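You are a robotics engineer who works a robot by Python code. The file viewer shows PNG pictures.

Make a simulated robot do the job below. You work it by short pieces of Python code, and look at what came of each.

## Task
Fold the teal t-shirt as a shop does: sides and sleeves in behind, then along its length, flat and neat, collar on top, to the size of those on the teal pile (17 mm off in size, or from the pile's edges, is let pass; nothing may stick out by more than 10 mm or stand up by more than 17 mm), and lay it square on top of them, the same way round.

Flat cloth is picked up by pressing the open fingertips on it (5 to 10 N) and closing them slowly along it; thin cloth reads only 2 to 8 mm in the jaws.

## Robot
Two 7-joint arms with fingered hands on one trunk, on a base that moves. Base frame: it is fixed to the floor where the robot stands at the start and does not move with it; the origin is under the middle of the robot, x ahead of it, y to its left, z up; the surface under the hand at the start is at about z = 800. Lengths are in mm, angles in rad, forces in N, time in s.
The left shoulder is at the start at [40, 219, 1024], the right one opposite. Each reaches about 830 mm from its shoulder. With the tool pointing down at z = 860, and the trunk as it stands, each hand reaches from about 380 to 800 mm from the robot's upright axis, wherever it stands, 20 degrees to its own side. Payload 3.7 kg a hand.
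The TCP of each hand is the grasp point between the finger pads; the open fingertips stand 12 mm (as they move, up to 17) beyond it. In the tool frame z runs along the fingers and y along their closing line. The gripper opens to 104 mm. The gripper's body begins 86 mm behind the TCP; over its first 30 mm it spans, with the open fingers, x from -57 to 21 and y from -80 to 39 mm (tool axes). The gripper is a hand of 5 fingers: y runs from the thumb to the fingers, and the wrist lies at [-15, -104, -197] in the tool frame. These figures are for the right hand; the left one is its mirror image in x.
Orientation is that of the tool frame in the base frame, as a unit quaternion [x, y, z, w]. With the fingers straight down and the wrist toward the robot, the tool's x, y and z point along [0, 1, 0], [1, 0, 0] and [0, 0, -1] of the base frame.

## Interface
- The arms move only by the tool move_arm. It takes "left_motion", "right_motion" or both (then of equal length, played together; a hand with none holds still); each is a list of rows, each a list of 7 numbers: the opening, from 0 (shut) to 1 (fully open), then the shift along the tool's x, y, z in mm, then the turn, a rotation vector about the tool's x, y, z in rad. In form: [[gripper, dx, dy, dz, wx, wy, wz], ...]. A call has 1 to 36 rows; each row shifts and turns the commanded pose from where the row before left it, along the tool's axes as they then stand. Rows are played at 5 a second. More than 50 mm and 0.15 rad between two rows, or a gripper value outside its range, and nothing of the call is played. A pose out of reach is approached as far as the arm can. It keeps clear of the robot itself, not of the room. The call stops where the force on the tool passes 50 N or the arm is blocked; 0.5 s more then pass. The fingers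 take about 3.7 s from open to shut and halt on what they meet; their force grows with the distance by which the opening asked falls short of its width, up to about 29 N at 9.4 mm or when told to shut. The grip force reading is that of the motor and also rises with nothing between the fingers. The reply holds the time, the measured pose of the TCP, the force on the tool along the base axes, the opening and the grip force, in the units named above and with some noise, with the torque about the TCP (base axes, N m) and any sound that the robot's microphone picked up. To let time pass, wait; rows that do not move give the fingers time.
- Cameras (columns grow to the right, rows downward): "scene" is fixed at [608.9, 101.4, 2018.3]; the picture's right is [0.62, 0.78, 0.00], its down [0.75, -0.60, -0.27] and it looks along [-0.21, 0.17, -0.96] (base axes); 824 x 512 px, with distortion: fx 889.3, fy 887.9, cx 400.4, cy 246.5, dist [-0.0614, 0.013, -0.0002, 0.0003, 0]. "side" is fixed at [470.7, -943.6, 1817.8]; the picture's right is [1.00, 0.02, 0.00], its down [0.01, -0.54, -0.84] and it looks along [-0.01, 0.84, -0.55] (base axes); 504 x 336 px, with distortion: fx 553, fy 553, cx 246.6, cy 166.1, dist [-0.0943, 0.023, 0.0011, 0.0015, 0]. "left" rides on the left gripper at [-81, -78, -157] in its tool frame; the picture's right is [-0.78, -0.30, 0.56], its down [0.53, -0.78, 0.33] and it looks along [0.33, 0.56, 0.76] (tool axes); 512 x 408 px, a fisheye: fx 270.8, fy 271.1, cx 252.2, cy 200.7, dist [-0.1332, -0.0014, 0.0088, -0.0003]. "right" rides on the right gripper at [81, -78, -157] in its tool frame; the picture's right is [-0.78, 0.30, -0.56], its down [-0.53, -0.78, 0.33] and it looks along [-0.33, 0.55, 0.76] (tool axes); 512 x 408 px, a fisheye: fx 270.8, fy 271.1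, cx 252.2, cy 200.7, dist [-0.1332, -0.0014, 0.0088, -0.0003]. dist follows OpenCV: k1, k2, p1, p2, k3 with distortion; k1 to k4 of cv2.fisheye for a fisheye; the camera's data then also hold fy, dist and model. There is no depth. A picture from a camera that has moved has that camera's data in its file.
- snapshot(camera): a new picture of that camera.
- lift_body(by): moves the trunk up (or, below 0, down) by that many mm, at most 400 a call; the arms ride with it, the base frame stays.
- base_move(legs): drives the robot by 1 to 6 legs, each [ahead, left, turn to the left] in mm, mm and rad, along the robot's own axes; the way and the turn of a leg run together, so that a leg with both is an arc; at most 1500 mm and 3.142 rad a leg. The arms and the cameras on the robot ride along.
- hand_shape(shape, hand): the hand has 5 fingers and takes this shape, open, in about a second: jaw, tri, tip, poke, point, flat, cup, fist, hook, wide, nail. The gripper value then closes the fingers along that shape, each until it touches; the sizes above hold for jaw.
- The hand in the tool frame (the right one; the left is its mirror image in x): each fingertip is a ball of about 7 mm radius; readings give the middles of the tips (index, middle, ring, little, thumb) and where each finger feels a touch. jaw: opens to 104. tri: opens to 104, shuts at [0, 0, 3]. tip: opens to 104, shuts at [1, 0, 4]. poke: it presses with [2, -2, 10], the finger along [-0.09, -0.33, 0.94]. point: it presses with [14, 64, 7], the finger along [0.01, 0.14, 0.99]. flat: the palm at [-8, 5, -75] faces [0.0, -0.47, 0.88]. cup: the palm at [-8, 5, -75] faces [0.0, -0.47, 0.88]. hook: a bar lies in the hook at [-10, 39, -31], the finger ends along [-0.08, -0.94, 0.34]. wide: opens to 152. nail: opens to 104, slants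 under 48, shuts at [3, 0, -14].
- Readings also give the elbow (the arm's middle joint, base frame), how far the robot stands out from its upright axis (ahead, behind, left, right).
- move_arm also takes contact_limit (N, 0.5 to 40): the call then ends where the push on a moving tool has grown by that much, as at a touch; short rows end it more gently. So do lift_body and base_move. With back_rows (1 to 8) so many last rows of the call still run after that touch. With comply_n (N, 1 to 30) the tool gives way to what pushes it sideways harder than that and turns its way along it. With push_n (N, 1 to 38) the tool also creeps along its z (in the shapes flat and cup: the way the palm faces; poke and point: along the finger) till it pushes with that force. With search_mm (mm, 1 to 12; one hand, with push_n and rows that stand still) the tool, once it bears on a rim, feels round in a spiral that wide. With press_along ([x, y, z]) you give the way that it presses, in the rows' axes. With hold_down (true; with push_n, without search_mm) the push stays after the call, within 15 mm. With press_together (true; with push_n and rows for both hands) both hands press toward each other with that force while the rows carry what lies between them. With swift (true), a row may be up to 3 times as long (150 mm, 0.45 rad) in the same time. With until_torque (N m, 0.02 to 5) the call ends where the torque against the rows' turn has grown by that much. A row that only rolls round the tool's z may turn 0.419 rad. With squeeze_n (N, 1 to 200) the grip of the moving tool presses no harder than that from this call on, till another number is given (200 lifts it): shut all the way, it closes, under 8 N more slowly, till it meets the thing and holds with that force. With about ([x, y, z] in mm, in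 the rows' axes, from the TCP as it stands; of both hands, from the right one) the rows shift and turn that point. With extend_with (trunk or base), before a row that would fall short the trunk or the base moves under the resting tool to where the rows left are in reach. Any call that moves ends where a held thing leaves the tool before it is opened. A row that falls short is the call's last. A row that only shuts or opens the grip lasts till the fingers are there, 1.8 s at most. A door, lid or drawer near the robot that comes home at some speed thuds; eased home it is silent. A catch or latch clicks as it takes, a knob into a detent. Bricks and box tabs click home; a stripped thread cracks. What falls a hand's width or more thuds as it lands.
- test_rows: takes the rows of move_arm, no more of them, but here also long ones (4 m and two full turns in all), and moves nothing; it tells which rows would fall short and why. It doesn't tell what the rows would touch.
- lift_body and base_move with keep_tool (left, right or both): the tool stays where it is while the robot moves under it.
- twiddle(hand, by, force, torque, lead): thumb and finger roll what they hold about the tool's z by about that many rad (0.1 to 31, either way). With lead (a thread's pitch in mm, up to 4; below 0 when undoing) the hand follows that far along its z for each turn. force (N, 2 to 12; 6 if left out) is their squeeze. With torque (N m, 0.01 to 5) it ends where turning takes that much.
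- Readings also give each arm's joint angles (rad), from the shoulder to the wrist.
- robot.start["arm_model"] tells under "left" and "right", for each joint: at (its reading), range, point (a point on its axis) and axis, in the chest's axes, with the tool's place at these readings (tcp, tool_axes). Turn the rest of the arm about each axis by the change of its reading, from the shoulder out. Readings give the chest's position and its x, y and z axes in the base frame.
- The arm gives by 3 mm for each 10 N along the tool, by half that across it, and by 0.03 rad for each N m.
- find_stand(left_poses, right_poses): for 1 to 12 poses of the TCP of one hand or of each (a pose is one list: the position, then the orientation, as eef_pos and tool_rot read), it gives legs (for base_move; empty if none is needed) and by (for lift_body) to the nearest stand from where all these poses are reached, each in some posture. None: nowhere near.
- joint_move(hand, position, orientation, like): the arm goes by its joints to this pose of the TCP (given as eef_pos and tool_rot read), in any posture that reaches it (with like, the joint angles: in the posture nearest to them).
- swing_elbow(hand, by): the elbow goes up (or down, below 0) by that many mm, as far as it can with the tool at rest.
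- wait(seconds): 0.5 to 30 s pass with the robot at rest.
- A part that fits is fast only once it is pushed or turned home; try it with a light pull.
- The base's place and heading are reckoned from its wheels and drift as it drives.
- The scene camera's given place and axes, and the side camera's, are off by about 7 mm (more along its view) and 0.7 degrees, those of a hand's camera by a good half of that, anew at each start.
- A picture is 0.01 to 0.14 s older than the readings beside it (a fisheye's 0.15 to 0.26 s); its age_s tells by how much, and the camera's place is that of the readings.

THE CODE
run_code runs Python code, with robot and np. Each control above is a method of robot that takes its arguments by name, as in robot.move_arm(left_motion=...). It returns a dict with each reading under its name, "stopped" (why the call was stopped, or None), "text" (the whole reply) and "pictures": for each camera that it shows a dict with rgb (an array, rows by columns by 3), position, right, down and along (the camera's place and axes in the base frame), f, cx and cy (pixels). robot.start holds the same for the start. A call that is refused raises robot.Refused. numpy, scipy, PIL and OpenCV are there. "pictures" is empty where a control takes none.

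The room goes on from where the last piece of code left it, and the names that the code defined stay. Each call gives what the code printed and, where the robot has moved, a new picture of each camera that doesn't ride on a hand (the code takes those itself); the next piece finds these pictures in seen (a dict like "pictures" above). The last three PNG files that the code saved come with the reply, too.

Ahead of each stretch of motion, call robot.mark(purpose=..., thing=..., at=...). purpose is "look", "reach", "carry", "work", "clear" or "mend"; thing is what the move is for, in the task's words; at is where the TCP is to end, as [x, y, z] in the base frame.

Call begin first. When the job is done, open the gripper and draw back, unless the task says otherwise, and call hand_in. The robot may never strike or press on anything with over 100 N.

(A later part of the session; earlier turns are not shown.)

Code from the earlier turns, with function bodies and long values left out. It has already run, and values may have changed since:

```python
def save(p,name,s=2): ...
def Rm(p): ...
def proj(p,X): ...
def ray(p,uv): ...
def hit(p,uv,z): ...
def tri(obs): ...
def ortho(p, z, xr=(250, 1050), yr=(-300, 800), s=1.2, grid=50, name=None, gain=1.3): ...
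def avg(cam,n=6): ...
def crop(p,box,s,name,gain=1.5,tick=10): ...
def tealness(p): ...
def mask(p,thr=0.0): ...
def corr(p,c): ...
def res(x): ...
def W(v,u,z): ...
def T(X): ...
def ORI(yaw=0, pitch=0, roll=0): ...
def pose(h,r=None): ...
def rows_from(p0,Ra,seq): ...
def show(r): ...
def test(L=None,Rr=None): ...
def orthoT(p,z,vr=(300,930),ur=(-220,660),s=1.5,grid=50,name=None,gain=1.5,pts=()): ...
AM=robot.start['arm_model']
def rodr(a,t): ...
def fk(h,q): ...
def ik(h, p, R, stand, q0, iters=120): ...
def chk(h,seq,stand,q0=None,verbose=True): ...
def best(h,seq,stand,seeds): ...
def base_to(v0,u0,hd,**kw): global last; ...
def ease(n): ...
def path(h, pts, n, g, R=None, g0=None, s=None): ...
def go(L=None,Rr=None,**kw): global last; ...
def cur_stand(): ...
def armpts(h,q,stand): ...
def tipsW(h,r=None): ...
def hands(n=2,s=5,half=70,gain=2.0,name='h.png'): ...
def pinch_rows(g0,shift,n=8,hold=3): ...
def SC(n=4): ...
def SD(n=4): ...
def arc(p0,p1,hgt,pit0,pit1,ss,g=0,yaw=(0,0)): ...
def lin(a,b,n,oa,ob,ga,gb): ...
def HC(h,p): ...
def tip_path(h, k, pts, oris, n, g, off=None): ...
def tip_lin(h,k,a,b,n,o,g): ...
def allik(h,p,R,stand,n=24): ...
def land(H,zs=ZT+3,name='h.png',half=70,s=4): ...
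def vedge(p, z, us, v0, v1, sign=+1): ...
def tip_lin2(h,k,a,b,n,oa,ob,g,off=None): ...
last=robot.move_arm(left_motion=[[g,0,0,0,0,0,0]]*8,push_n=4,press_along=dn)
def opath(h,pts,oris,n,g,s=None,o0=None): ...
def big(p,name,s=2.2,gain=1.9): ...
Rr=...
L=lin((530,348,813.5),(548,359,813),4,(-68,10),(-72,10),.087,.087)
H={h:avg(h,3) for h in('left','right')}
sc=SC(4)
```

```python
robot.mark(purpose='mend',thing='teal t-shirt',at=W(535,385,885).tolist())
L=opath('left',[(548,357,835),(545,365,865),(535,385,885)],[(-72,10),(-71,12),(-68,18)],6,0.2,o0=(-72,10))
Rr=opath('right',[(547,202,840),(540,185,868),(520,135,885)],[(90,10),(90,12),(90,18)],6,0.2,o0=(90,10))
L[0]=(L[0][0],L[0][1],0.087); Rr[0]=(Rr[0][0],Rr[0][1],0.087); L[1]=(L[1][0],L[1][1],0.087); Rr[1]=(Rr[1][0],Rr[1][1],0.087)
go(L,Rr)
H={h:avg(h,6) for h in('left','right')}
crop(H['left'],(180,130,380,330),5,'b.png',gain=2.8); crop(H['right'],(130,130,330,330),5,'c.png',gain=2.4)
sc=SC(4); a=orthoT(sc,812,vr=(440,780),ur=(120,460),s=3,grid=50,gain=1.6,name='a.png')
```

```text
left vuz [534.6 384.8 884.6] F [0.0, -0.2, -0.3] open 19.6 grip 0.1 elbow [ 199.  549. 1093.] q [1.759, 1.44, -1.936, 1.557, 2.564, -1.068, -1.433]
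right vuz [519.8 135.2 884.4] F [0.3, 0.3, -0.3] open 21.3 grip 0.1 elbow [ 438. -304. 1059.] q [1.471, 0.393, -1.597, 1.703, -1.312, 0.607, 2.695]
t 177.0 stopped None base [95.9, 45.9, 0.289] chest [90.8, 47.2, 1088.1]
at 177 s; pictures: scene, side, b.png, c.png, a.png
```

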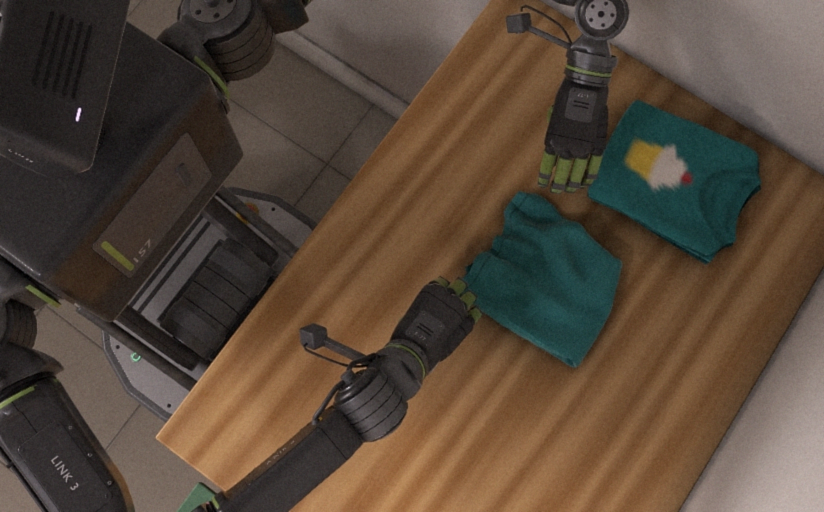

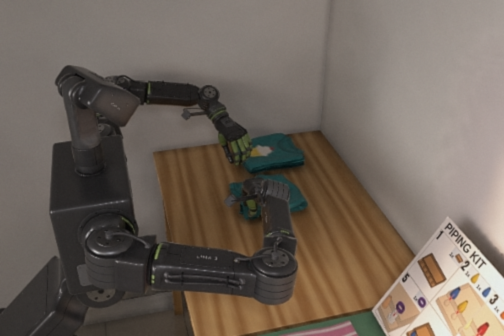

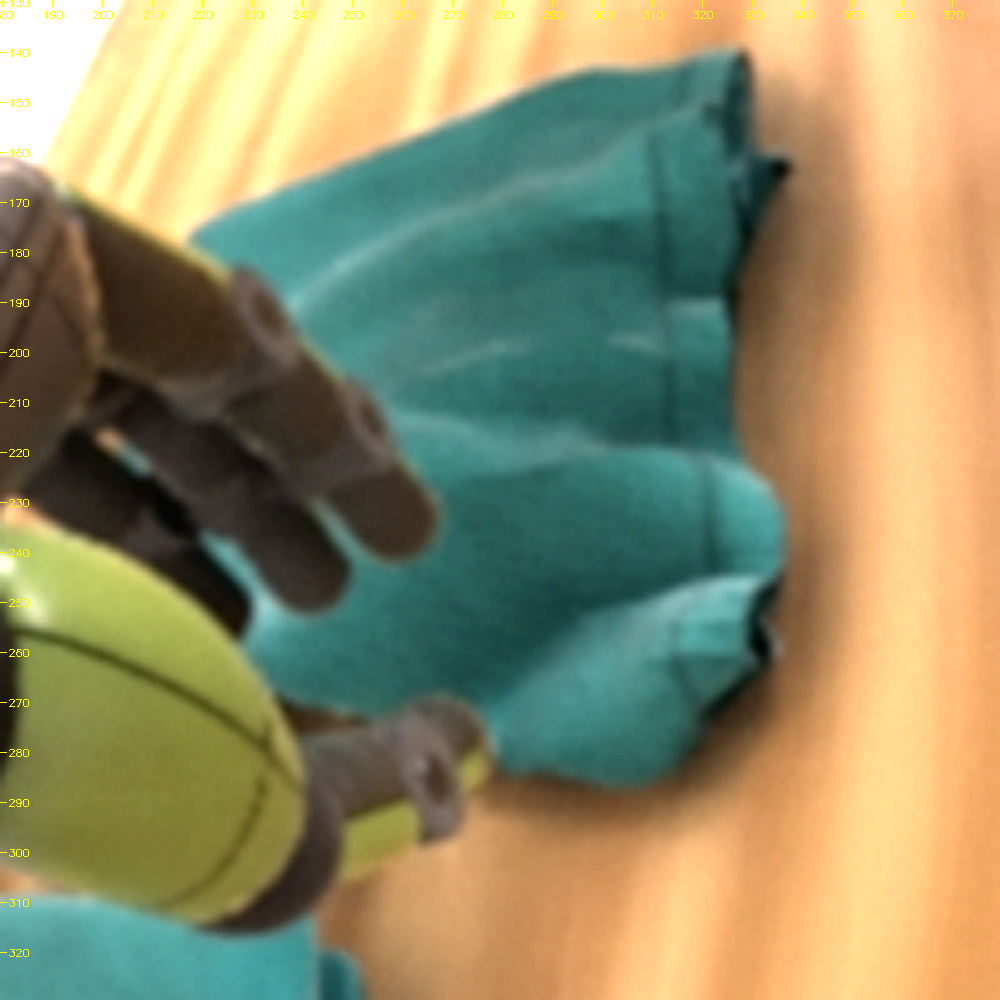

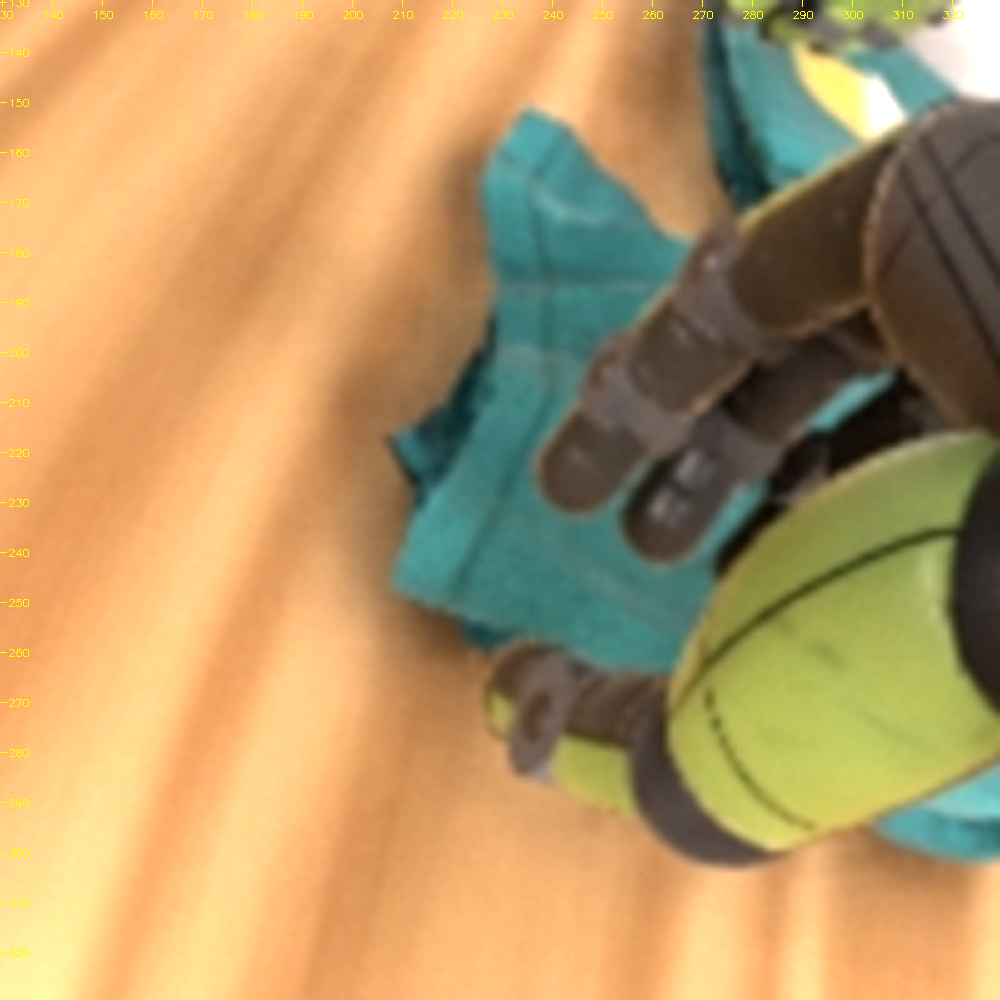

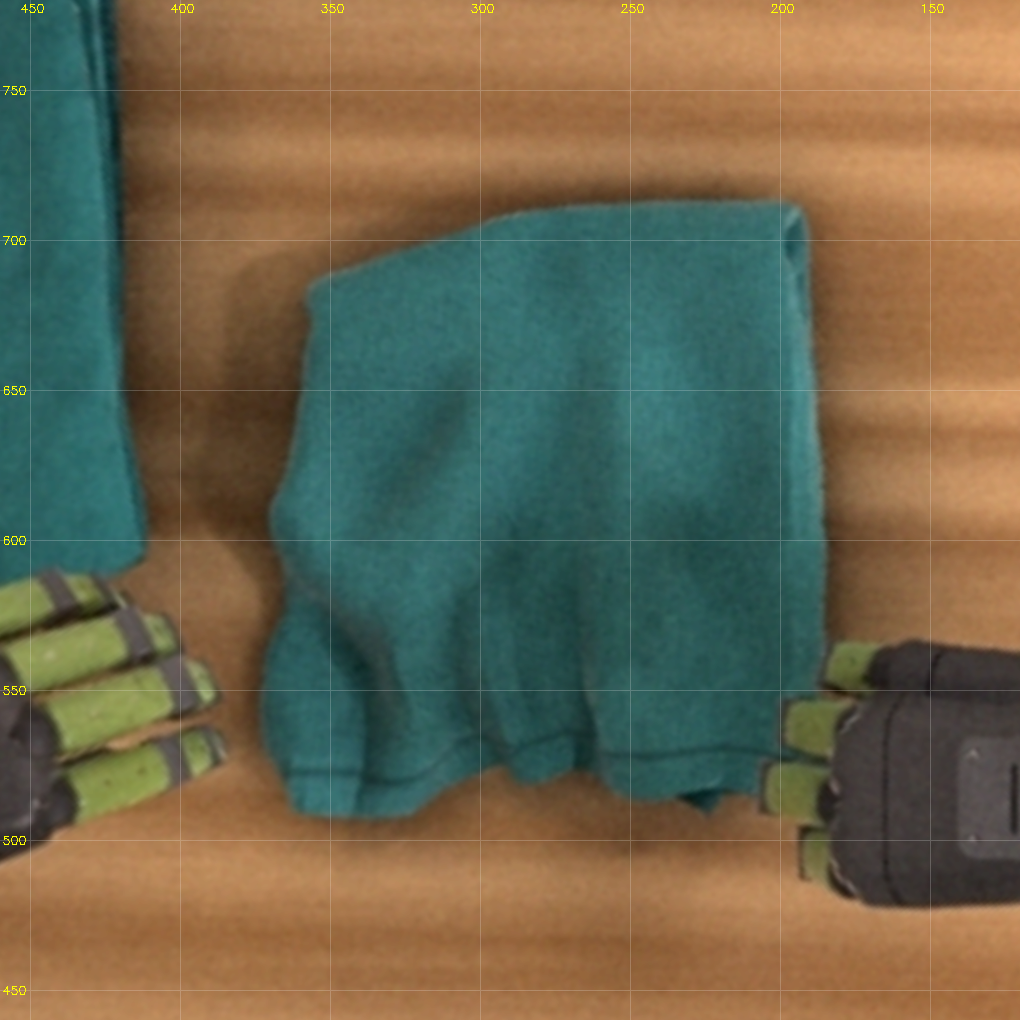

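```python
for h in('left','right'): print(h,np.round(AM[h]['range'],2).tolist())
st=cur_stand()
chk('left',lin((535,385,885),(620,335,821),2,(-68,18),(-70,10),0,0)+lin((620,335,821),(520,170,821),2,(-70,10),(-70,10),0,0),st)
chk('right',lin((520,135,885),(620,212,821),2,(90,18),(90,10),0,0)+lin((620,212,821),(515,47,821),2,(90,10),(90,10),0,0),st)
for v0 in(20,60,100):
  for cz in(1090,1000):
    s=(v0,30,0,cz); print(s)
    for h,u,y,q0 in(('left',175,-25,[1.8,1.2,-2.1,1.9,1.5,-0.7,0.3]),('right',45,28,[1.7,1.2,-1.6,2.0,-1.9,1.3,-2.4])):
        seq=[(W(420,u,812),ORI(y,25),0),(W(500,u,970),ORI(y,10),0),(W(620,u,1010),ORI(y,0),0),(W(760,u,930),ORI(y,-10),0),(W(815,u,822),ORI(y,-18),0)]
        q=np.array(q0); o=[]
        for a in seq:
            q,ep,er,el,wr=ik(h,a[0],a[1],s,q); o.append((round(ep+300*er),int(el[1]),round(q[6],1)))
        print('  ',h,o)
```

```text
left [[-1.15, 2.97], [-0.4, 2.57], [-2.57, 2.57], [0.03, 2.51], [-2.86, 2.86], [-2.01, 2.01], [-3.0, 3.0]]
right [[-1.15, 2.97], [-0.4, 2.57], [-2.57, 2.57], [0.03, 2.51], [-2.86, 2.86], [-2.01, 2.01], [-3.0, 3.0]]
left [578. 360. 853.] err 0.1 0.0 elb [ 256.  532. 1097.] q [ 1.7   1.25 -1.97  1.44  2.58 -0.99 -1.45]
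left [620. 335. 821.] err 0.1 0.0 elb [ 312.  504. 1092.] q [ 1.63  1.05 -1.99  1.28  2.59 -0.95 -1.46]
left [570. 253. 821.] err 0.0 0.0 elb [ 295.  513. 1105.] q [ 1.73  1.11 -2.09  1.69  2.42 -0.66 -1.19]
left [520. 170. 821.] err 0.1 0.0 elb [ 314.  499. 1131.] q [ 1.87  1.02 -2.28  1.99  2.18 -0.37 -0.82]
right [570. 174. 853.] err 0.0 0.0 elb [ 453. -237. 1040.] q [ 1.42  0.18 -1.57  1.34 -1.23  0.72  2.51]
right [620. 212. 821.] err 0.2 0.0 elb [ 448. -150. 1027.] q [ 1.37 -0.1  -1.53  0.84 -1.16  0.86  2.26]
right [568. 129. 821.] err 0.0 0.0 elb [ 447. -265. 1035.] q [ 1.4   0.27 -1.62  1.41 -1.26  0.73  2.5 ]
right [515.  47. 821.] err 0.0 0.0 elb [ 415. -356. 1045.] q [ 1.42  0.57 -1.68  1.78 -1.33  0.67  2.58]
(20, 30, 0, 1090)
   left [(0, 531, np.float64(1.6)), (0, 501, np.float64(0.9)), (0, 421, np.float64(0.4)), (43, 261, np.float64(-0.4)), (135, 258, np.float64(-0.4))]
   right [(49, -114, np.float64(-0.5)), (0, -197, np.float64(-1.2)), (0, -214, np.float64(-2.7)), (92, -149, np.float64(-3.0)), (181, -135, np.float64(-3.0))]
(20, 30, 0, 1000)
   left [(31, 537, np.float64(1.4)), (0, 491, np.float64(0.8)), (0, 399, np.float64(0.3)), (55, 224, np.float64(-0.2)), (132, 221, np.float64(-0.2))]
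   right [(2, -306, np.float64(-1.2)), (0, -304, np.float64(-2.0)), (0, -223, np.float64(-2.7)), (107, -150, np.float64(-3.0)), (181, -137, np.float64(-3.0))]
(60, 30, 0, 1090)
   left [(23, 535, np.float64(1.7)), (0, 510, np.float64(1.0)), (0, 439, np.float64(0.5)), (0, 264, np.float64(-0.2)), (88, 224, np.float64(-0.2))]
   right [(37, -87, np.float64(-0.4)), (0, -186, np.float64(-1.0)), (0, -224, np.float64(-2.5)), (51, -153, np.float64(-3.0)), (139, -134, np.float64(-3.0))]
(60, 30, 0, 1000)
   left [(78, 543, np.float64(1.4)), (0, 498, np.float64(0.9)), (0, 418, np.float64(0.4)), (13, 245, np.float64(-0.4)), (91, 256, np.float64(-0.4))]
   right [(15, -295, np.float64(-1.3)), (0, -322, np.float64(-1.9)), (0, -254, np.float64(-2.6)), (66, -154, np.float64(-3.0)), (139, -138, np.float64(-3.0))]
(100, 30, 0, 1090)
   left [(57, 537, np.float64(1.8)), (0, 505, np.float64(1.2)), (0, 435, np.float64(0.6)), (0, 329, np.float64(0.0)), (48, 254, np.float64(-0.4))]
   right [(21, -68, np.float64(-0.3)), (0, -172, np.float64(-0.8)), (0, -226, np.float64(-2.4)), (8, -160, np.float64(-3.0)), (96, -138, np.float64(-3.0))]
(100, 30, 0, 1000)
   left [(123, 552, np.float64(1.4)), (0, 489, np.float64(0.9)), (0, 420, np.float64(0.4)), (0, 309, np.float64(-0.1)), (45, 219, np.float64(-0.2))]
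   right [(49, -267, np.float64(-1.4)), (0, -318, np.float64(-1.9)), (0, -270, np.float64(-2.4)), (24, -157, np.float64(-3.0)), (97, -142, np.float64(-3.0))]
at 177 s; pictures: none, as the robot has not moved
```

```python
robot.mark(purpose='mend',thing='teal t-shirt',at=W(495,178,821).tolist())
L=opath('left',[(590,350,872),(618,334,848),(620,333,821)],[(-70,14),(-70,10),(-70,10)],8,0.2,o0=(-68,18))
Rr=opath('right',[(590,190,872),(623,213,848),(625,213,821)],[(90,14),(90,10),(90,10)],8,0.2,o0=(90,18))
go(L,Rr)
a0=np.array((620,333,821.));a1=np.array((497,178,821.));b0=np.array((625,213,821.));b1=np.array((488,56,821.))
L=[(W(*(a0+(a1-a0)*s)),ORI(-70,10),0.2) for s in ease(12)]
Rr=[(W(*(b0+(b1-b0)*s)),ORI(90,10),0.2) for s in ease(12)]
test(L,Rr)
H={h:avg(h,2) for h in('left','right')}
crop(H['left'],(130,90,380,330),4,'b.png',gain=2.6); crop(H['right'],(130,90,380,330),4,'c.png',gain=2.4)
```

```text
left vuz [619.8 333.2 820.5] F [0.7, 0.0, 1.4] open 19.6 grip 0.1 elbow [ 308.  506. 1086.] q [1.587, 1.066, -1.902, 1.304, 2.517, -0.953, -1.41]
right vuz [624.5 213.6 821.1] F [0.3, 0.6, 1.5] open 21.6 grip 0.0 elbow [ 446. -147. 1028.] q [1.368, -0.11, -1.52, 0.808, -1.148, 0.876, 2.238]
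t 179.0 stopped None base [95.9, 45.9, 0.289] chest [91.4, 47.9, 1089.0]
every row is in reach
left fingertips at the last pose, as now bent (base frame): [[434.0, 292.0, 820.0], [447.0, 303.0, 819.0], [460.0, 312.0, 824.0], [473.0, 322.0, 836.0], [417.0, 324.0, 814.0]]
right fingertips at the last pose, as now bent (base frame): [[442.0, 206.0, 820.0], [458.0, 212.0, 821.0], [474.0, 216.0, 824.0], [488.0, 220.0, 836.0], [457.0, 175.0, 815.0]]
at 179 s; pictures: scene, side, b.png, c.png
```

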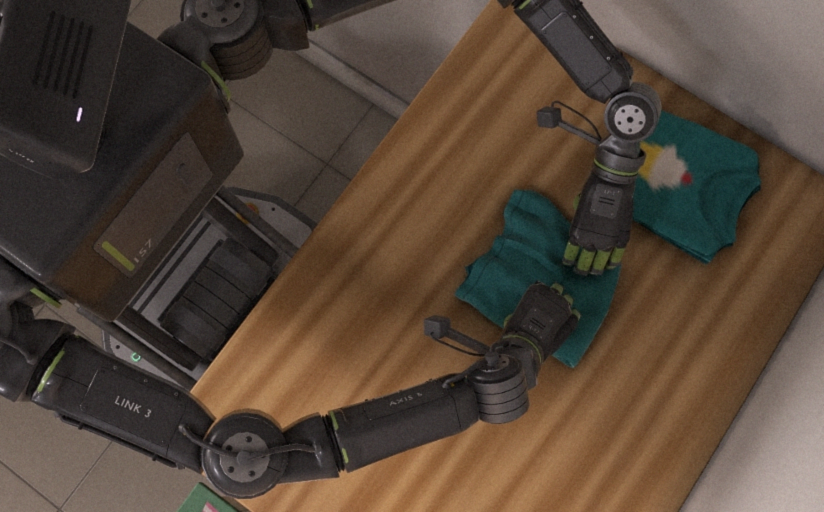

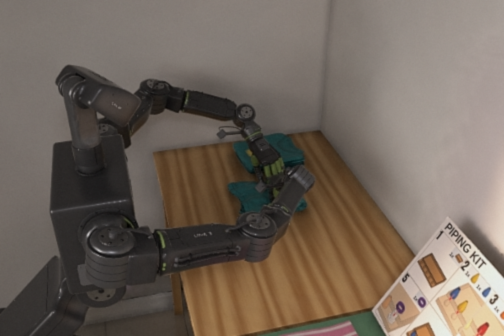

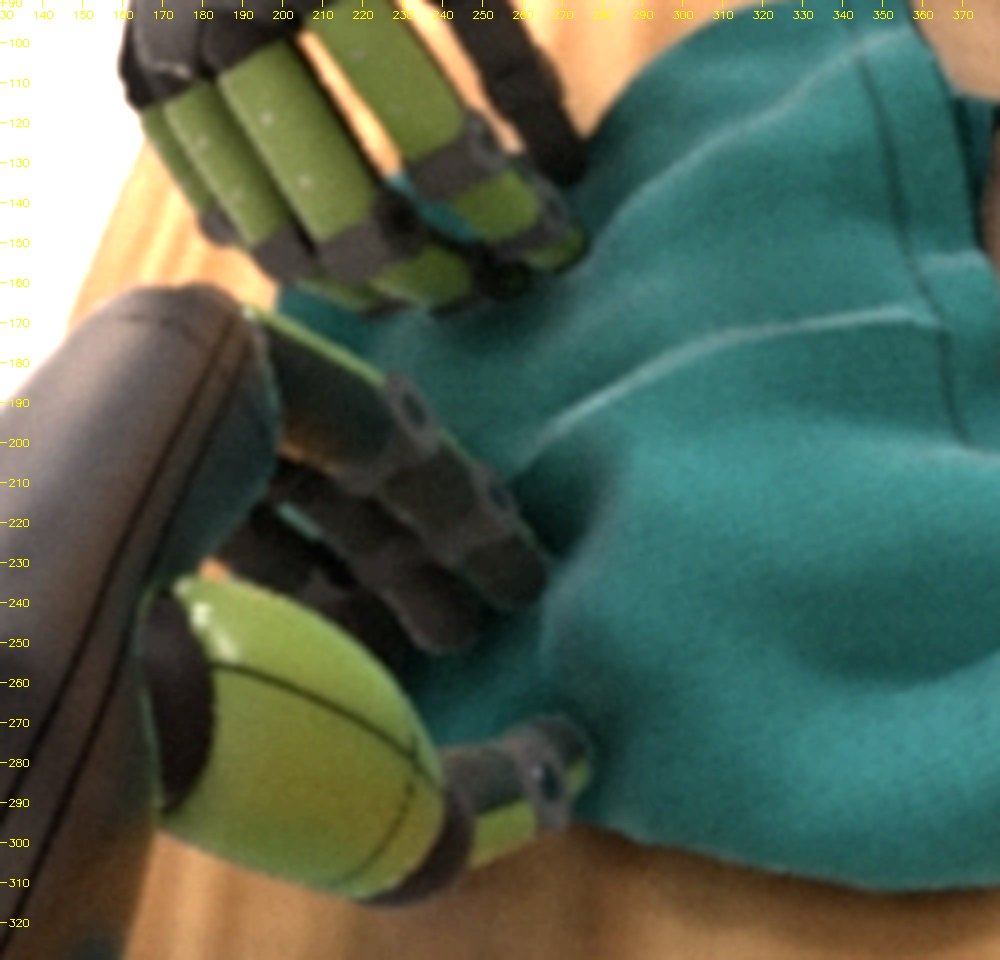

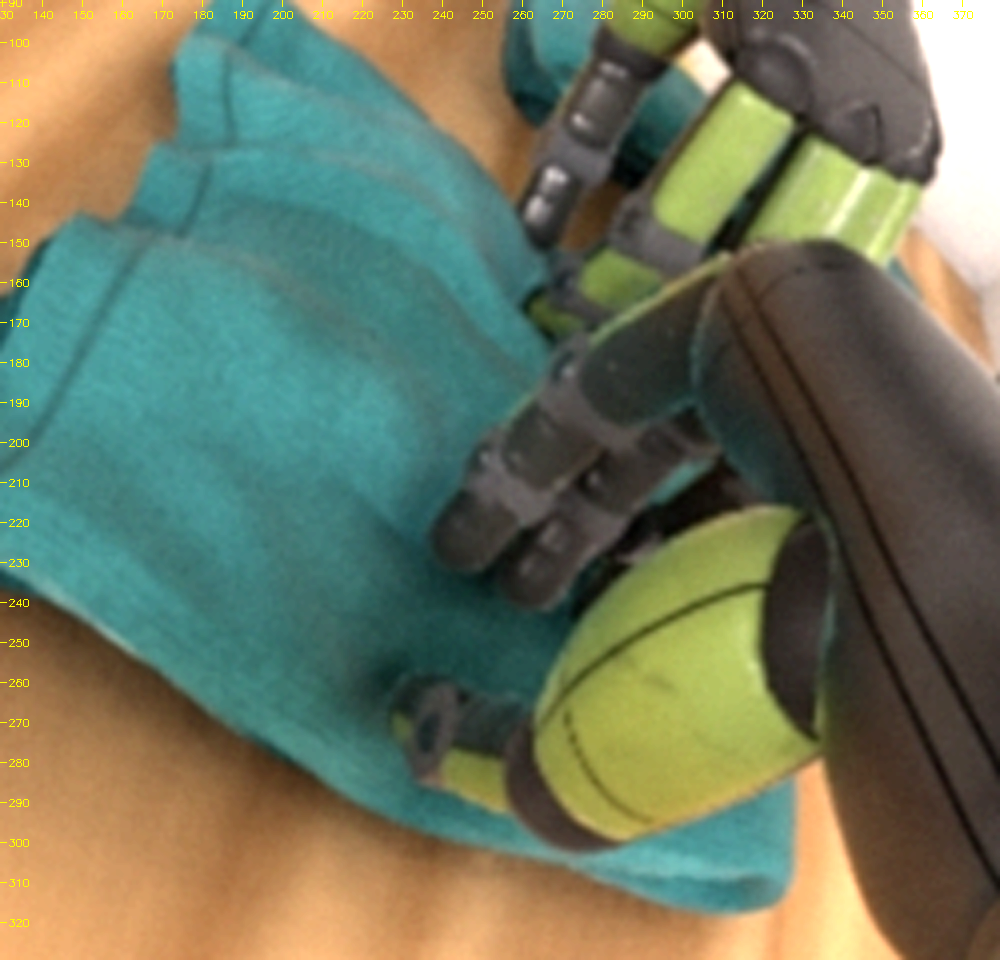

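```python
go(L,Rr)
L=opath('left',[(497,178,850),(500,200,890),(505,225,920)],[(-70,10),(-55,14),(-35,20)],8,0.3,o0=(-70,10))
Rr=opath('right',[(488,56,850),(492,20,900),(500,-50,945)],[(90,10),(88,10),(82,10)],8,0.3,o0=(90,10))
for k in(0,1): L[k]=(L[k][0],L[k][1],0.2); Rr[k]=(Rr[k][0],Rr[k][1],0.2)
robot.mark(purpose='mend',thing='teal t-shirt',at=W(505,225,920).tolist())
go(L,Rr)
sc=SC(4); a=orthoT(sc,812,vr=(310,650),ur=(-40,300),s=3,grid=50,gain=1.6,name='a.png')
H={h:avg(h,3) for h in('left','right')}
big(H['left'],'b.png'); big(H['right'],'c.png')
```

```text
left vuz [498.3 177.5 820.4] F [0.1, 0.6, 1.3] open 20.0 grip 0.0 elbow [ 288.  517. 1112.] q [1.787, 1.127, -2.161, 2.077, 1.941, -0.431, -0.635]
right vuz [487.9  56.2 821.1] F [0.2, 0.1, 0.1] open 17.4 grip 4.1 elbow [ 414. -357. 1054.] q [1.452, 0.574, -1.731, 1.881, -1.422, 0.6, 2.714]
t 182.2 stopped None base [95.9, 45.9, 0.289] chest [91.3, 46.4, 1089.5]
Traceback (most recent call last):
  File "code78", line 6, in <module>
    go(L,Rr)
    ~~^^^^^^
  File "code9", line 25, in go
    last=robot.move_arm(**kw); show(last); return last
Refused: row 5 steps farther than a row can; nothing moved
at 182 s; pictures: scene, side
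```

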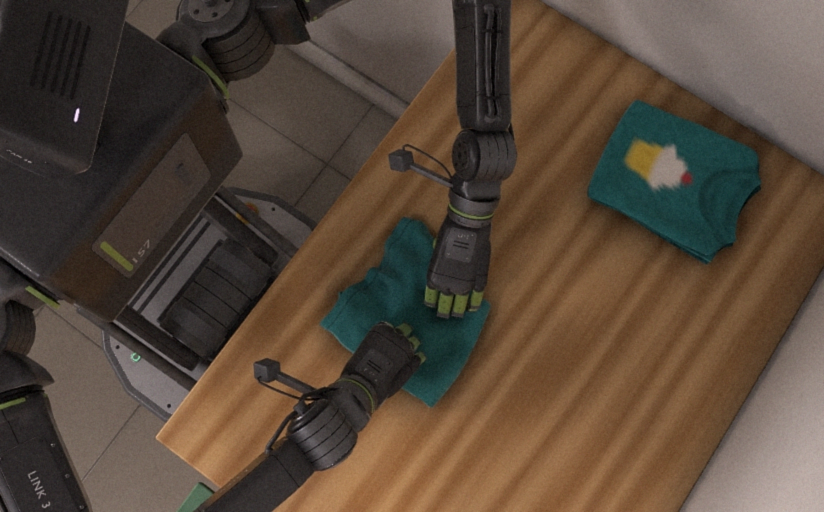

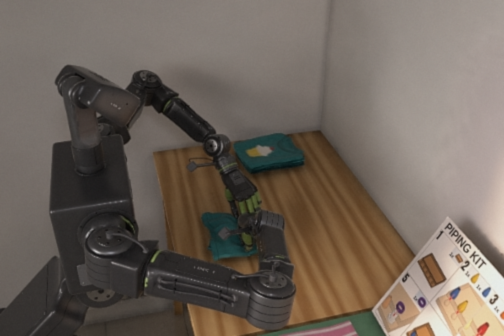

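```python
L=opath('left',[(497,178,850),(500,200,890),(505,225,920)],[(-70,10),(-56,14),(-38,19)],11,0.3,o0=(-70,10))
Rr=opath('right',[(488,56,850),(492,20,900),(500,-50,945)],[(90,10),(88,10),(82,10)],11,0.3,o0=(90,10))
for k in(0,1,2): L[k]=(L[k][0],L[k][1],0.2); Rr[k]=(Rr[k][0],Rr[k][1],0.2)
go(L,Rr)
sc=SC(4); a=orthoT(sc,812,vr=(310,650),ur=(-40,300),s=3,grid=50,gain=1.6,name='a.png')
H={h:avg(h,3) for h in('left','right')}
big(H['left'],'b.png'); big(H['right'],'c.png')
```

```text
left vuz [504.2 225.3 920.3] F [0.6, -0.5, -0.3] open 29.9 grip 0.1 elbow [ 184.  552. 1101.] q [2.012, 1.48, -2.105, 2.372, 1.182, -0.532, 0.426]
right vuz [499.7 -50.2 944.8] F [0.1, 0.3, -0.1] open 31.9 grip 0.1 elbow [ 348. -441. 1108.] q [1.655, 0.916, -1.562, 2.025, -1.18, 0.853, 2.709]
t 185.3 stopped None base [95.9, 45.9, 0.289] chest [90.7, 45.5, 1089.5]
at 185 s; pictures: scene, side, a.png, b.png, c.png
```

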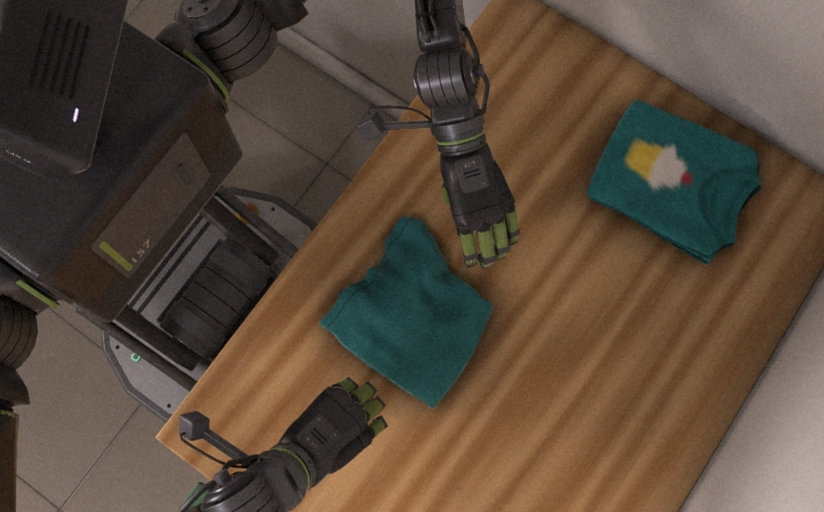

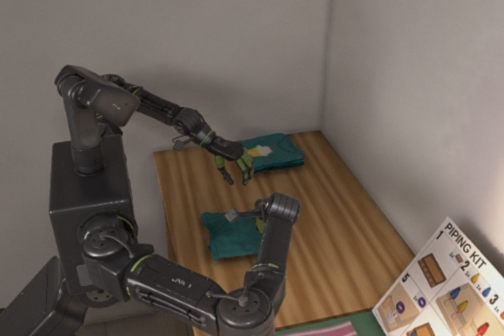

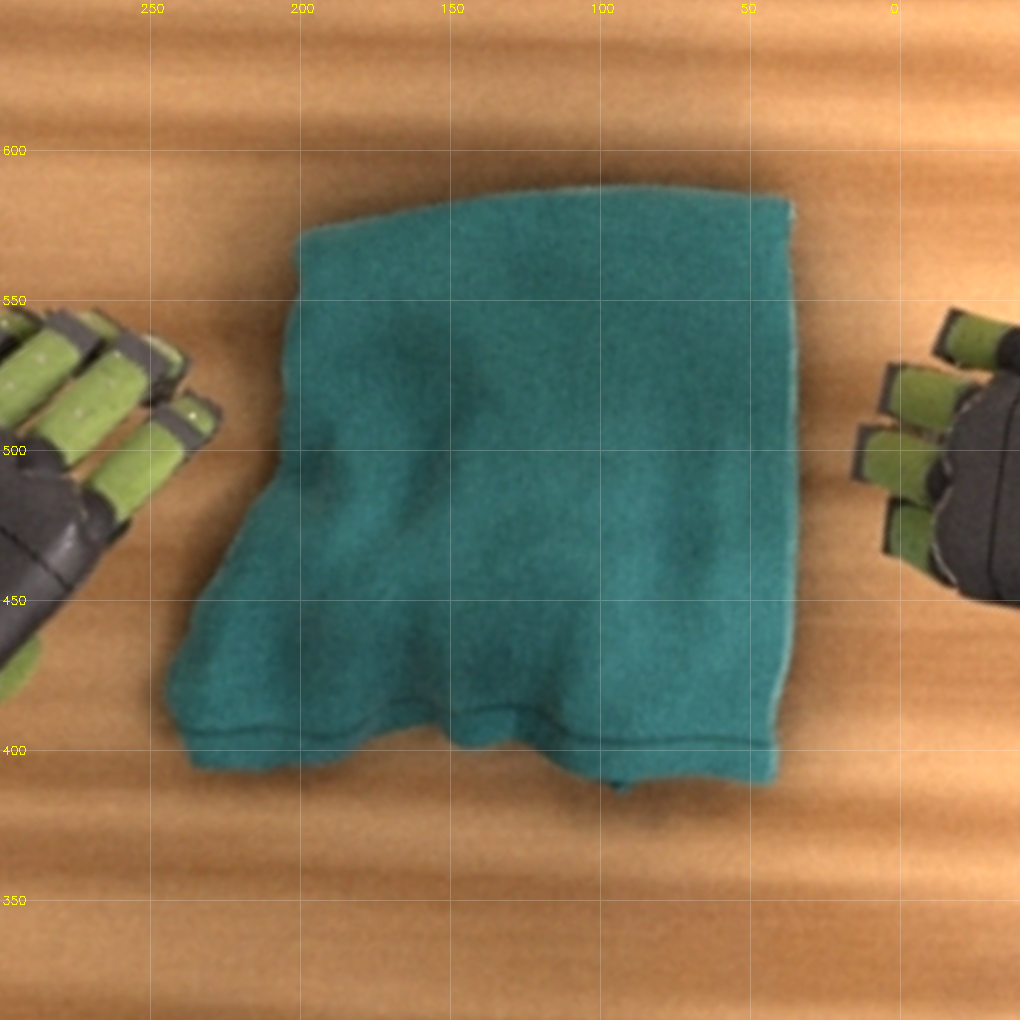

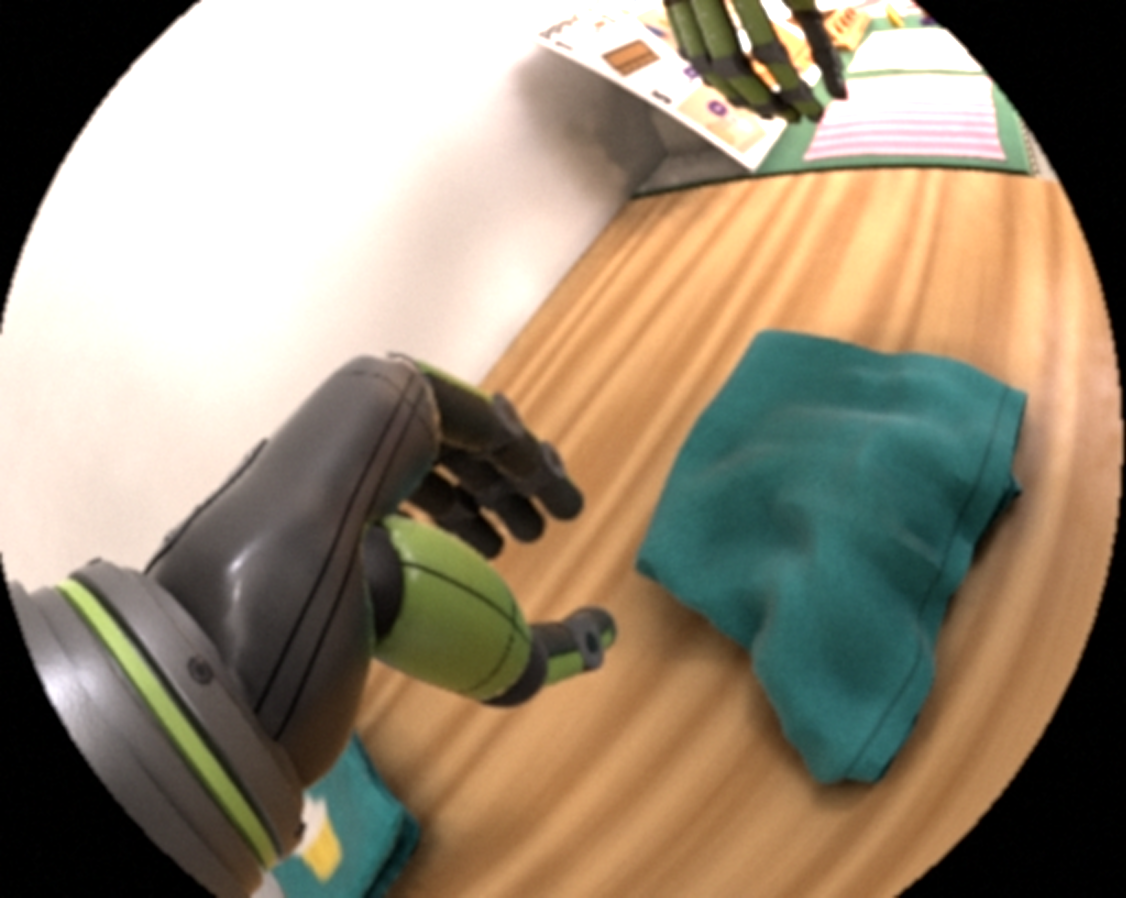

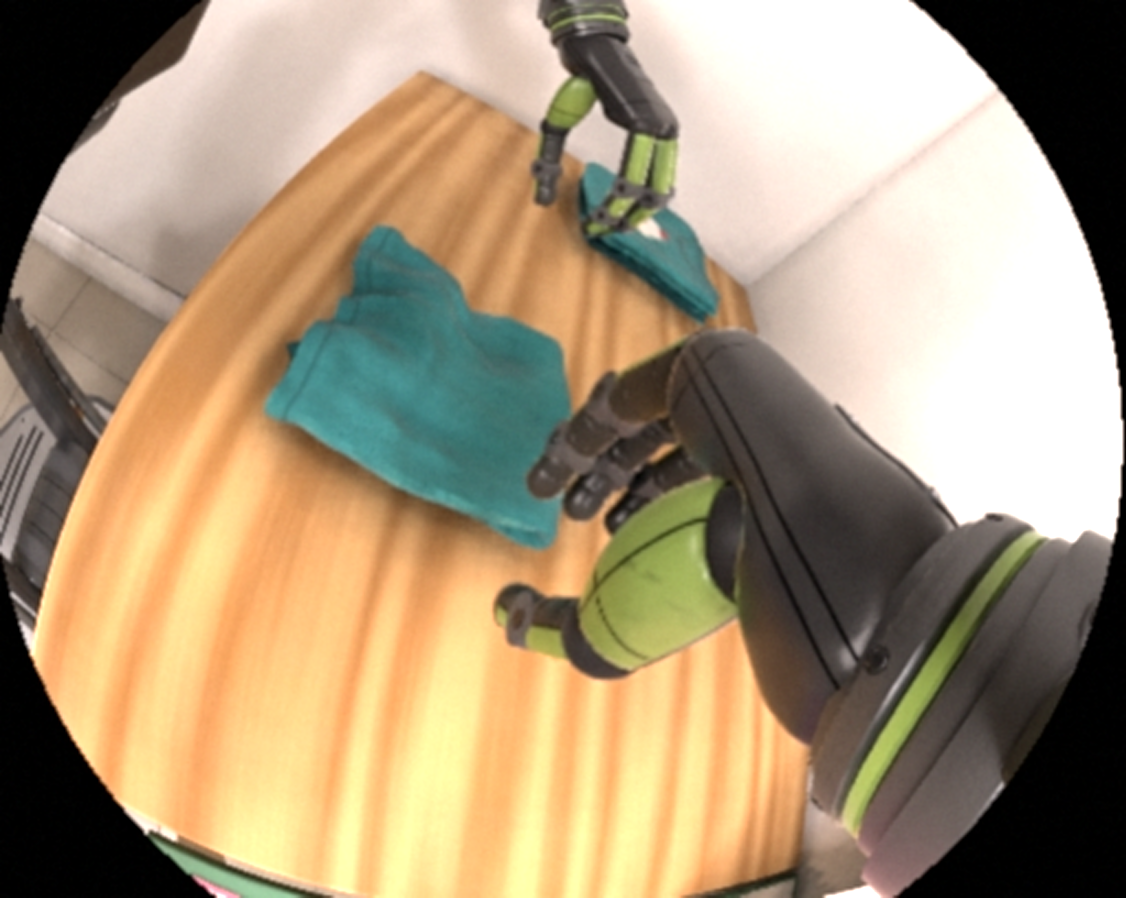

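```python
def seqs(uL,uR,yL,yR):
    S={}
    for h,u,y in(('left',uL,yL),('right',uR,yR)):
        S[h]=dict(near=[(W(375,u,880),ORI(y,35),0),(W(408,u,821),ORI(y,38),0),(W(450,u,920),ORI(y,20),0),(W(520,u,985),ORI(y,5),0)],
                  far=[(W(690,u,985),ORI(y,5),0),(W(745,u,900),ORI(y,-5),0),(W(770,u,820),ORI(y,-15),0)])
    return S
Q0={'left':last['left_joint angles'],'right':[1.7,1.2,-1.6,2.0,-1.9,1.3,-2.0]}
for yL,yR in((-22,22),(-30,15)):
  S=seqs(208,68,yL,yR)
  for v0,u0,hd in((-20,50,0),(-60,50,0),(-60,50,8)):
    for cz in(1090,1030):
      o=[]
      for h in('left','right'):
        q=np.array(Q0[h]); r=[]
        for k,s in(('near',(v0,u0,hd,cz)),('far',(v0+190,u0+190*np.sin(np.radians(hd))*0,hd,cz))):
            for a in S[h][k]:
                q,ep,er,el,wr=ik(h,a[0],a[1],s,q); r.append((round(ep+300*er),int(el[1]),float(round(q[6],1))))
        o.append(r)
      print((yL,yR),(v0,u0,hd,cz)); print('   L',o[0]); print('   R',o[1])
```

```text
(-22, 22) (-20, 50, 0, 1090)
   L [(35, 563, 1.8), (0, 546, 2.0), (0, 531, 1.5), (0, 459, 0.8), (0, 466, 0.8), (0, 420, 0.5), (0, 378, 0.3)]
   R [(13, -72, -0.3), (58, -79, -0.4), (0, -167, -0.7), (0, -170, -2.0), (0, -164, -1.9), (0, -164, -2.4), (0, -138, -2.7)]
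(-22, 22) (-20, 50, 0, 1030)
   L [(65, 568, 1.6), (0, 556, 1.8), (0, 530, 1.3), (0, 461, 0.6), (0, 469, 0.7), (0, 425, 0.5), (0, 383, 0.3)]
   R [(2, -180, -0.7), (32, -82, -0.3), (0, -154, -0.7), (0, -194, -2.3), (0, -194, -2.2), (0, -174, -2.5), (0, -142, -2.7)]
(-22, 22) (-60, 50, 0, 1090)
   L [(0, 559, 1.7), (0, 543, 1.9), (0, 524, 1.3), (0, 455, 0.6), (0, 463, 0.7), (0, 411, 0.4), (0, 355, 0.1)]
   R [(28, -94, -0.4), (70, -95, -0.5), (0, -170, -0.7), (0, -179, -2.2), (0, -177, -2.1), (0, -161, -2.5), (0, -106, -2.9)]
(-22, 22) (-60, 50, 0, 1030)
   L [(18, 562, 1.6), (0, 551, 1.8), (0, 523, 1.2), (0, 452, 0.5), (0, 461, 0.6), (0, 412, 0.3), (0, 359, 0.1)]
   R [(10, -153, -0.5), (46, -102, -0.4), (0, -170, -0.8), (0, -191, -2.4), (0, -193, -2.3), (0, -164, -2.6), (0, -110, -2.9)]
(-22, 22) (-60, 50, 8, 1090)
   L [(0, 556, 1.6), (0, 541, 1.8), (0, 515, 1.3), (0, 438, 0.5), (0, 446, 0.6), (0, 393, 0.3), (0, 319, -0.1)]
   R [(29, -109, -0.5), (73, -96, -0.5), (0, -195, -0.9), (0, -186, -2.1), (0, -186, -2.0), (0, -168, -2.4), (0, -133, -2.7)]
(-22, 22) (-60, 50, 8, 1030)
   L [(0, 560, 1.5), (0, 549, 1.7), (0, 511, 1.2), (0, 435, 0.4), (0, 445, 0.5), (0, 392, 0.2), (0, 323, -0.0)]
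   R [(5, -140, -0.5), (47, -115, -0.5), (0, -201, -1.0), (0, -200, -2.3), (0, -202, -2.2), (0, -175, -2.5), (0, -137, -2.7)]
(-30, 15) (-20, 50, 0, 1090)
   L [(15, 573, 1.7), (0, 559, 2.0), (0, 537, 1.3), (0, 453, 0.4), (0, 457, 0.5), (0, 416, 0.2), (0, 373, 0.1)]
   R [(0, -137, -0.6), (25, -88, -0.4), (0, -170, -0.8), (0, -152, -1.9), (0, -147, -1.8), (0, -150, -2.2), (0, -132, -2.5)]
(-30, 15) (-20, 50, 0, 1030)
   L [(41, 577, 1.4), (0, 568, 1.8), (0, 536, 1.1), (0, 463, 0.3), (0, 471, 0.4), (0, 425, 0.2), (0, 381, 0.1)]
   R [(0, -229, -1.1), (0, -105, -0.4), (0, -168, -0.9), (0, -175, -2.1), (0, -174, -2.0), (0, -161, -2.3), (0, -136, -2.6)]
(-30, 15) (-60, 50, 0, 1090)
   L [(0, 567, 1.6), (0, 553, 1.9), (0, 524, 1.2), (0, 441, 0.3), (0, 447, 0.3), (0, 401, 0.1), (0, 345, -0.1)]
   R [(0, -130, -0.5), (36, -102, -0.5), (0, -167, -0.8), (0, -160, -2.0), (0, -158, -1.9), (0, -149, -2.4), (0, -104, -2.7)]
(-30, 15) (-60, 50, 0, 1030)
   L [(0, 571, 1.4), (0, 561, 1.7), (0, 522, 1.0), (0, 447, 0.2), (0, 456, 0.3), (0, 406, 0.1), (0, 352, -0.1)]
   R [(0, -240, -1.1), (10, -111, -0.4), (0, -152, -0.9), (0, -173, -2.2), (0, -175, -2.2), (0, -153, -2.5), (0, -107, -2.8)]
(-30, 15) (-60, 50, 8, 1090)
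   L [(0, 564, 1.5), (0, 548, 1.7), (0, 511, 1.2), (0, 431, 0.2), (0, 438, 0.2), (0, 386, -0.0), (0, 310, -0.3)]
   R [(0, -124, -0.5), (40, -99, -0.5), (0, -185, -0.9), (0, -173, -1.9), (0, -173, -1.8), (0, -157, -2.2), (0, -129, -2.5)]
(-30, 15) (-60, 50, 8, 1030)
   L [(0, 567, 1.4), (0, 557, 1.6), (0, 504, 1.0), (0, 430, 0.1), (0, 439, 0.2), (0, 385, -0.0), (0, 314, -0.3)]
   R [(0, -229, -1.0), (13, -119, -0.5), (0, -185, -1.0), (0, -185, -2.1), (0, -186, -2.0), (0, -164, -2.3), (0, -133, -2.6)]
at 185 s; pictures: none, as the robot has not moved
```

```python
for s in((-50,45,0,1060),(-50,45,0,990)):
  for yw,pt in((20,22),(20,35)):
    sols=allik('right',W(408,68,818),ORI(yw,pt),s,n=30)
    print(s,yw,pt,len(sols))
    seen_=[]
    for q,el in sols:
        if any(np.abs(q-x).max()<0.5 for x in seen_): continue
        seen_.append(q); 
        qq=q.copy(); r=[]
        for a,ss in [((W(450,68,920),ORI(yw,15),0),s),((W(520,68,985),ORI(yw,5),0),s),((W(690,68,985),ORI(yw,5),0),(s[0]+200,)+s[1:]),((W(745,68,900),ORI(yw,-5),0),(s[0]+200,)+s[1:]),((W(770,68,820),ORI(yw,-15),0),(s[0]+200,)+s[1:])]:
            qq,ep,er,e2,wr=ik('right',a[0],a[1],ss,qq); r.append(round(ep+300*er))
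        print('   ',np.round(q,2),np.round(el),r,np.round(qq,2))
```

```text
(-50, 45, 0, 1060) 20 22 24
    [ 0.45  0.14 -0.79  2.14 -0.08 -1.44  0.54] [ 138. -205.  781.] [0, 0, 0, 0, 0] [ 1.18 -0.21 -0.51  0.78  0.35 -1.53  0.18]
    [ 1.87  0.23 -2.24  2.14  0.34 -1.18  2.11] [ 292. -234. 1140.] [0, 0, 0, 0, 0] [ 1.74 -0.07 -2.13  0.78  1.94 -0.96  0.44]
    [ 1.71  0.33 -2.08  2.14 -2.82  1.25 -1.22] [ 293. -264. 1093.] [0, 0, 0, 0, 0] [ 1.67 -0.03 -1.95  0.78 -1.4   1.04 -2.67]
    [ 2.15 -0.06 -2.53  2.14 -2.8   1.03 -0.56] [ 263. -145. 1220.] [0, 0, 0, 0, 0] [ 1.79 -0.1  -2.3   0.78 -1.01  0.9  -2.74]
    [ 1.12  0.45 -1.48  2.14  0.18 -1.4   1.32] [ 255. -297.  935.] [0, 0, 0, 0, 0] [ 1.42 -0.02 -1.3   0.78  1.11 -1.3   0.43]
    [ 0.11 -0.33 -0.45  2.14 -0.26 -1.33 -0.08] [ 41. -64. 767.] [0, 0, 0, 0, 0] [ 1.13 -0.33 -0.19  0.78  0.02 -1.55  0.04]
(-50, 45, 0, 1060) 20 35 16
    [ 0.63  0.41 -1.16  2.17 -0.27 -1.26  1.03] [ 171. -286.  824.] [0, 0, 0, 0, 0] [ 1.28 -0.09 -0.89  0.78  0.72 -1.44  0.32]
    [ 1.16  0.48 -1.7   2.17 -0.17 -1.37  1.55] [ 254. -305.  941.] [0, 0, 0, 0, 0] [ 1.48 -0.01 -1.44  0.78  1.25 -1.25  0.45]
    [ 1.67  0.28 -2.22  2.17 -0.01 -1.43  2.11] [ 298. -250. 1079.] [0, 0, 0, 0, 0] [ 1.7  -0.05 -2.03  0.78  1.83 -1.    0.46]
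    [ 0.01 -0.16 -0.53  2.17 -0.26 -1.01  0.07] [  11. -116.  749.] [0, 0, 0, 0, 0] [ 1.13 -0.33 -0.19  0.78  0.02 -1.55  0.04]
(-50, 45, 0, 990) 20 22 21
    [ 1.41  0.45 -1.52  2.19 -2.71  1.45 -1.73] [ 280. -296.  943.] [0, 0, 0, 0, 0] [ 1.59 -0.02 -1.38  0.76 -1.86  1.36 -2.71]
    [ 2.03  0.29 -2.13  2.19 -2.59  1.13 -1.14] [ 270. -252. 1119.] [0, 0, 0, 0, 0] [ 1.83 -0.05 -2.04  0.76 -1.19  1.09 -2.73]
    [ 0.32 -0.36 -0.47  2.19 -0.26 -1.59 -0.03] [100. -57. 717.] [0, 0, 21, 0, 0] [ 1.27 -0.33 -0.19  0.76  0.07 -1.66  0.06]
    [ 1.36  0.45 -1.48  2.19  0.41 -1.47  1.37] [ 278. -295.  932.] [0, 0, 0, 0, 0] [ 1.57 -0.02 -1.34  0.76  1.24 -1.38  0.42]
    [ 2.44 -0.1  -2.52  2.19  0.45 -0.83  2.64] [ 205. -135. 1220.] [0, 0, 0, 0, 0] [ 1.9  -0.1  -2.26  0.76  2.2  -1.01  0.36]
    [ 0.68  0.13 -0.81  2.19  0.06 -1.66  0.62] [ 199. -203.  753.] [0, 0, 0, 0, 0] [ 1.33 -0.2  -0.56  0.76  0.46 -1.62  0.21]
    [ 2.08  0.26 -2.18  2.19  0.55 -1.1   2.06] [ 266. -243. 1132.] [0, 0, 0, 0, 0] [ 1.85 -0.06 -2.09  0.76  2.   -1.07  0.4 ]
(-50, 45, 0, 990) 20 35 15
    [ 1.86  0.32 -2.13  2.27  0.19 -1.39  2.07] [ 286. -260. 1069.] [0, 0, 0, 0, 0] [ 1.81 -0.04 -1.97  0.76  1.88 -1.12  0.42]
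    [ 0.32 -0.02 -0.67  2.27 -0.23 -1.34  0.32] [ 104. -157.  694.] [0, 0, 0, 0, 0] [ 1.33 -0.2  -0.55  0.76  0.45 -1.62  0.21]
    [ 0.89  0.41 -1.2   2.27 -0.06 -1.45  1.08] [ 226. -286.  809.] [0, 0, 0, 0, 0] [ 1.43 -0.08 -0.95  0.76  0.86 -1.52  0.34]
at 185 s; pictures: none, as the robot has not moved
```

```python
robot.mark(purpose='mend',thing='teal t-shirt',at=W(372,60,890).tolist())
base_to(-50,45,0); show(last); st=cur_stand(); print(st)
qa=np.array(last['right_joint angles'])
qb,ep,er,el,wr=ik('right',W(368,55,895),ORI(20,32),st,[1.8,0.35,-2.1,2.15,0.2,-1.3,2.1]); print(qb,ep,er,el)
for s in np.linspace(0,1,8): print(np.round(armpts('right',qa+(qb-qa)*s,st)).tolist())
```

```text
left vuz [351.5 250.4 920.8] F [0.7, 0.0, -0.2] open 29.9 grip 0.1 elbow [  33.  578. 1101.] q [2.014, 1.48, -2.105, 2.374, 1.183, -0.532, 0.424]
right vuz [345.9 -24.2 945.7] F [0.2, 0.2, 0.2] open 31.9 grip 0.1 elbow [ 193. -414. 1108.] q [1.655, 0.916, -1.56, 2.025, -1.182, 0.853, 2.71]
t 187.2 stopped None base [-64.4, 27.9, 0.282] chest [-64.3, 28.3, 1089.5]
(np.float64(-53.70943584224129), np.float64(45.284395783847735), np.float64(-0.22259017731078543), 1089.5)
[ 1.81205539  0.32456053 -2.14396993  2.36480356  0.17277935 -1.47843299
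  2.07775862] 0.11468240487709477 0.000265828249842207 [ 284.18314816 -262.68188069 1152.15105562]
[[192.0, -416.0, 1107.0], [341.0, -164.0, 1123.0], [346.0, -27.0, 946.0]]
[[211.0, -398.0, 1112.0], [327.0, -128.0, 1106.0], [320.0, 53.0, 975.0]]
[[229.0, -378.0, 1118.0], [309.0, -97.0, 1088.0], [306.0, 109.0, 1003.0]]
[[244.0, -357.0, 1124.0], [288.0, -72.0, 1071.0], [309.0, 145.0, 1018.0]]
[[257.0, -335.0, 1131.0], [264.0, -52.0, 1053.0], [325.0, 159.0, 1010.0]]
[[268.0, -311.0, 1138.0], [240.0, -37.0, 1037.0], [347.0, 151.0, 979.0]]
[[277.0, -287.0, 1145.0], [215.0, -29.0, 1021.0], [363.0, 116.0, 935.0]]
[[284.0, -263.0, 1152.0], [192.0, -25.0, 1007.0], [368.0, 55.0, 895.0]]
at 187 s; pictures: scene, side
```

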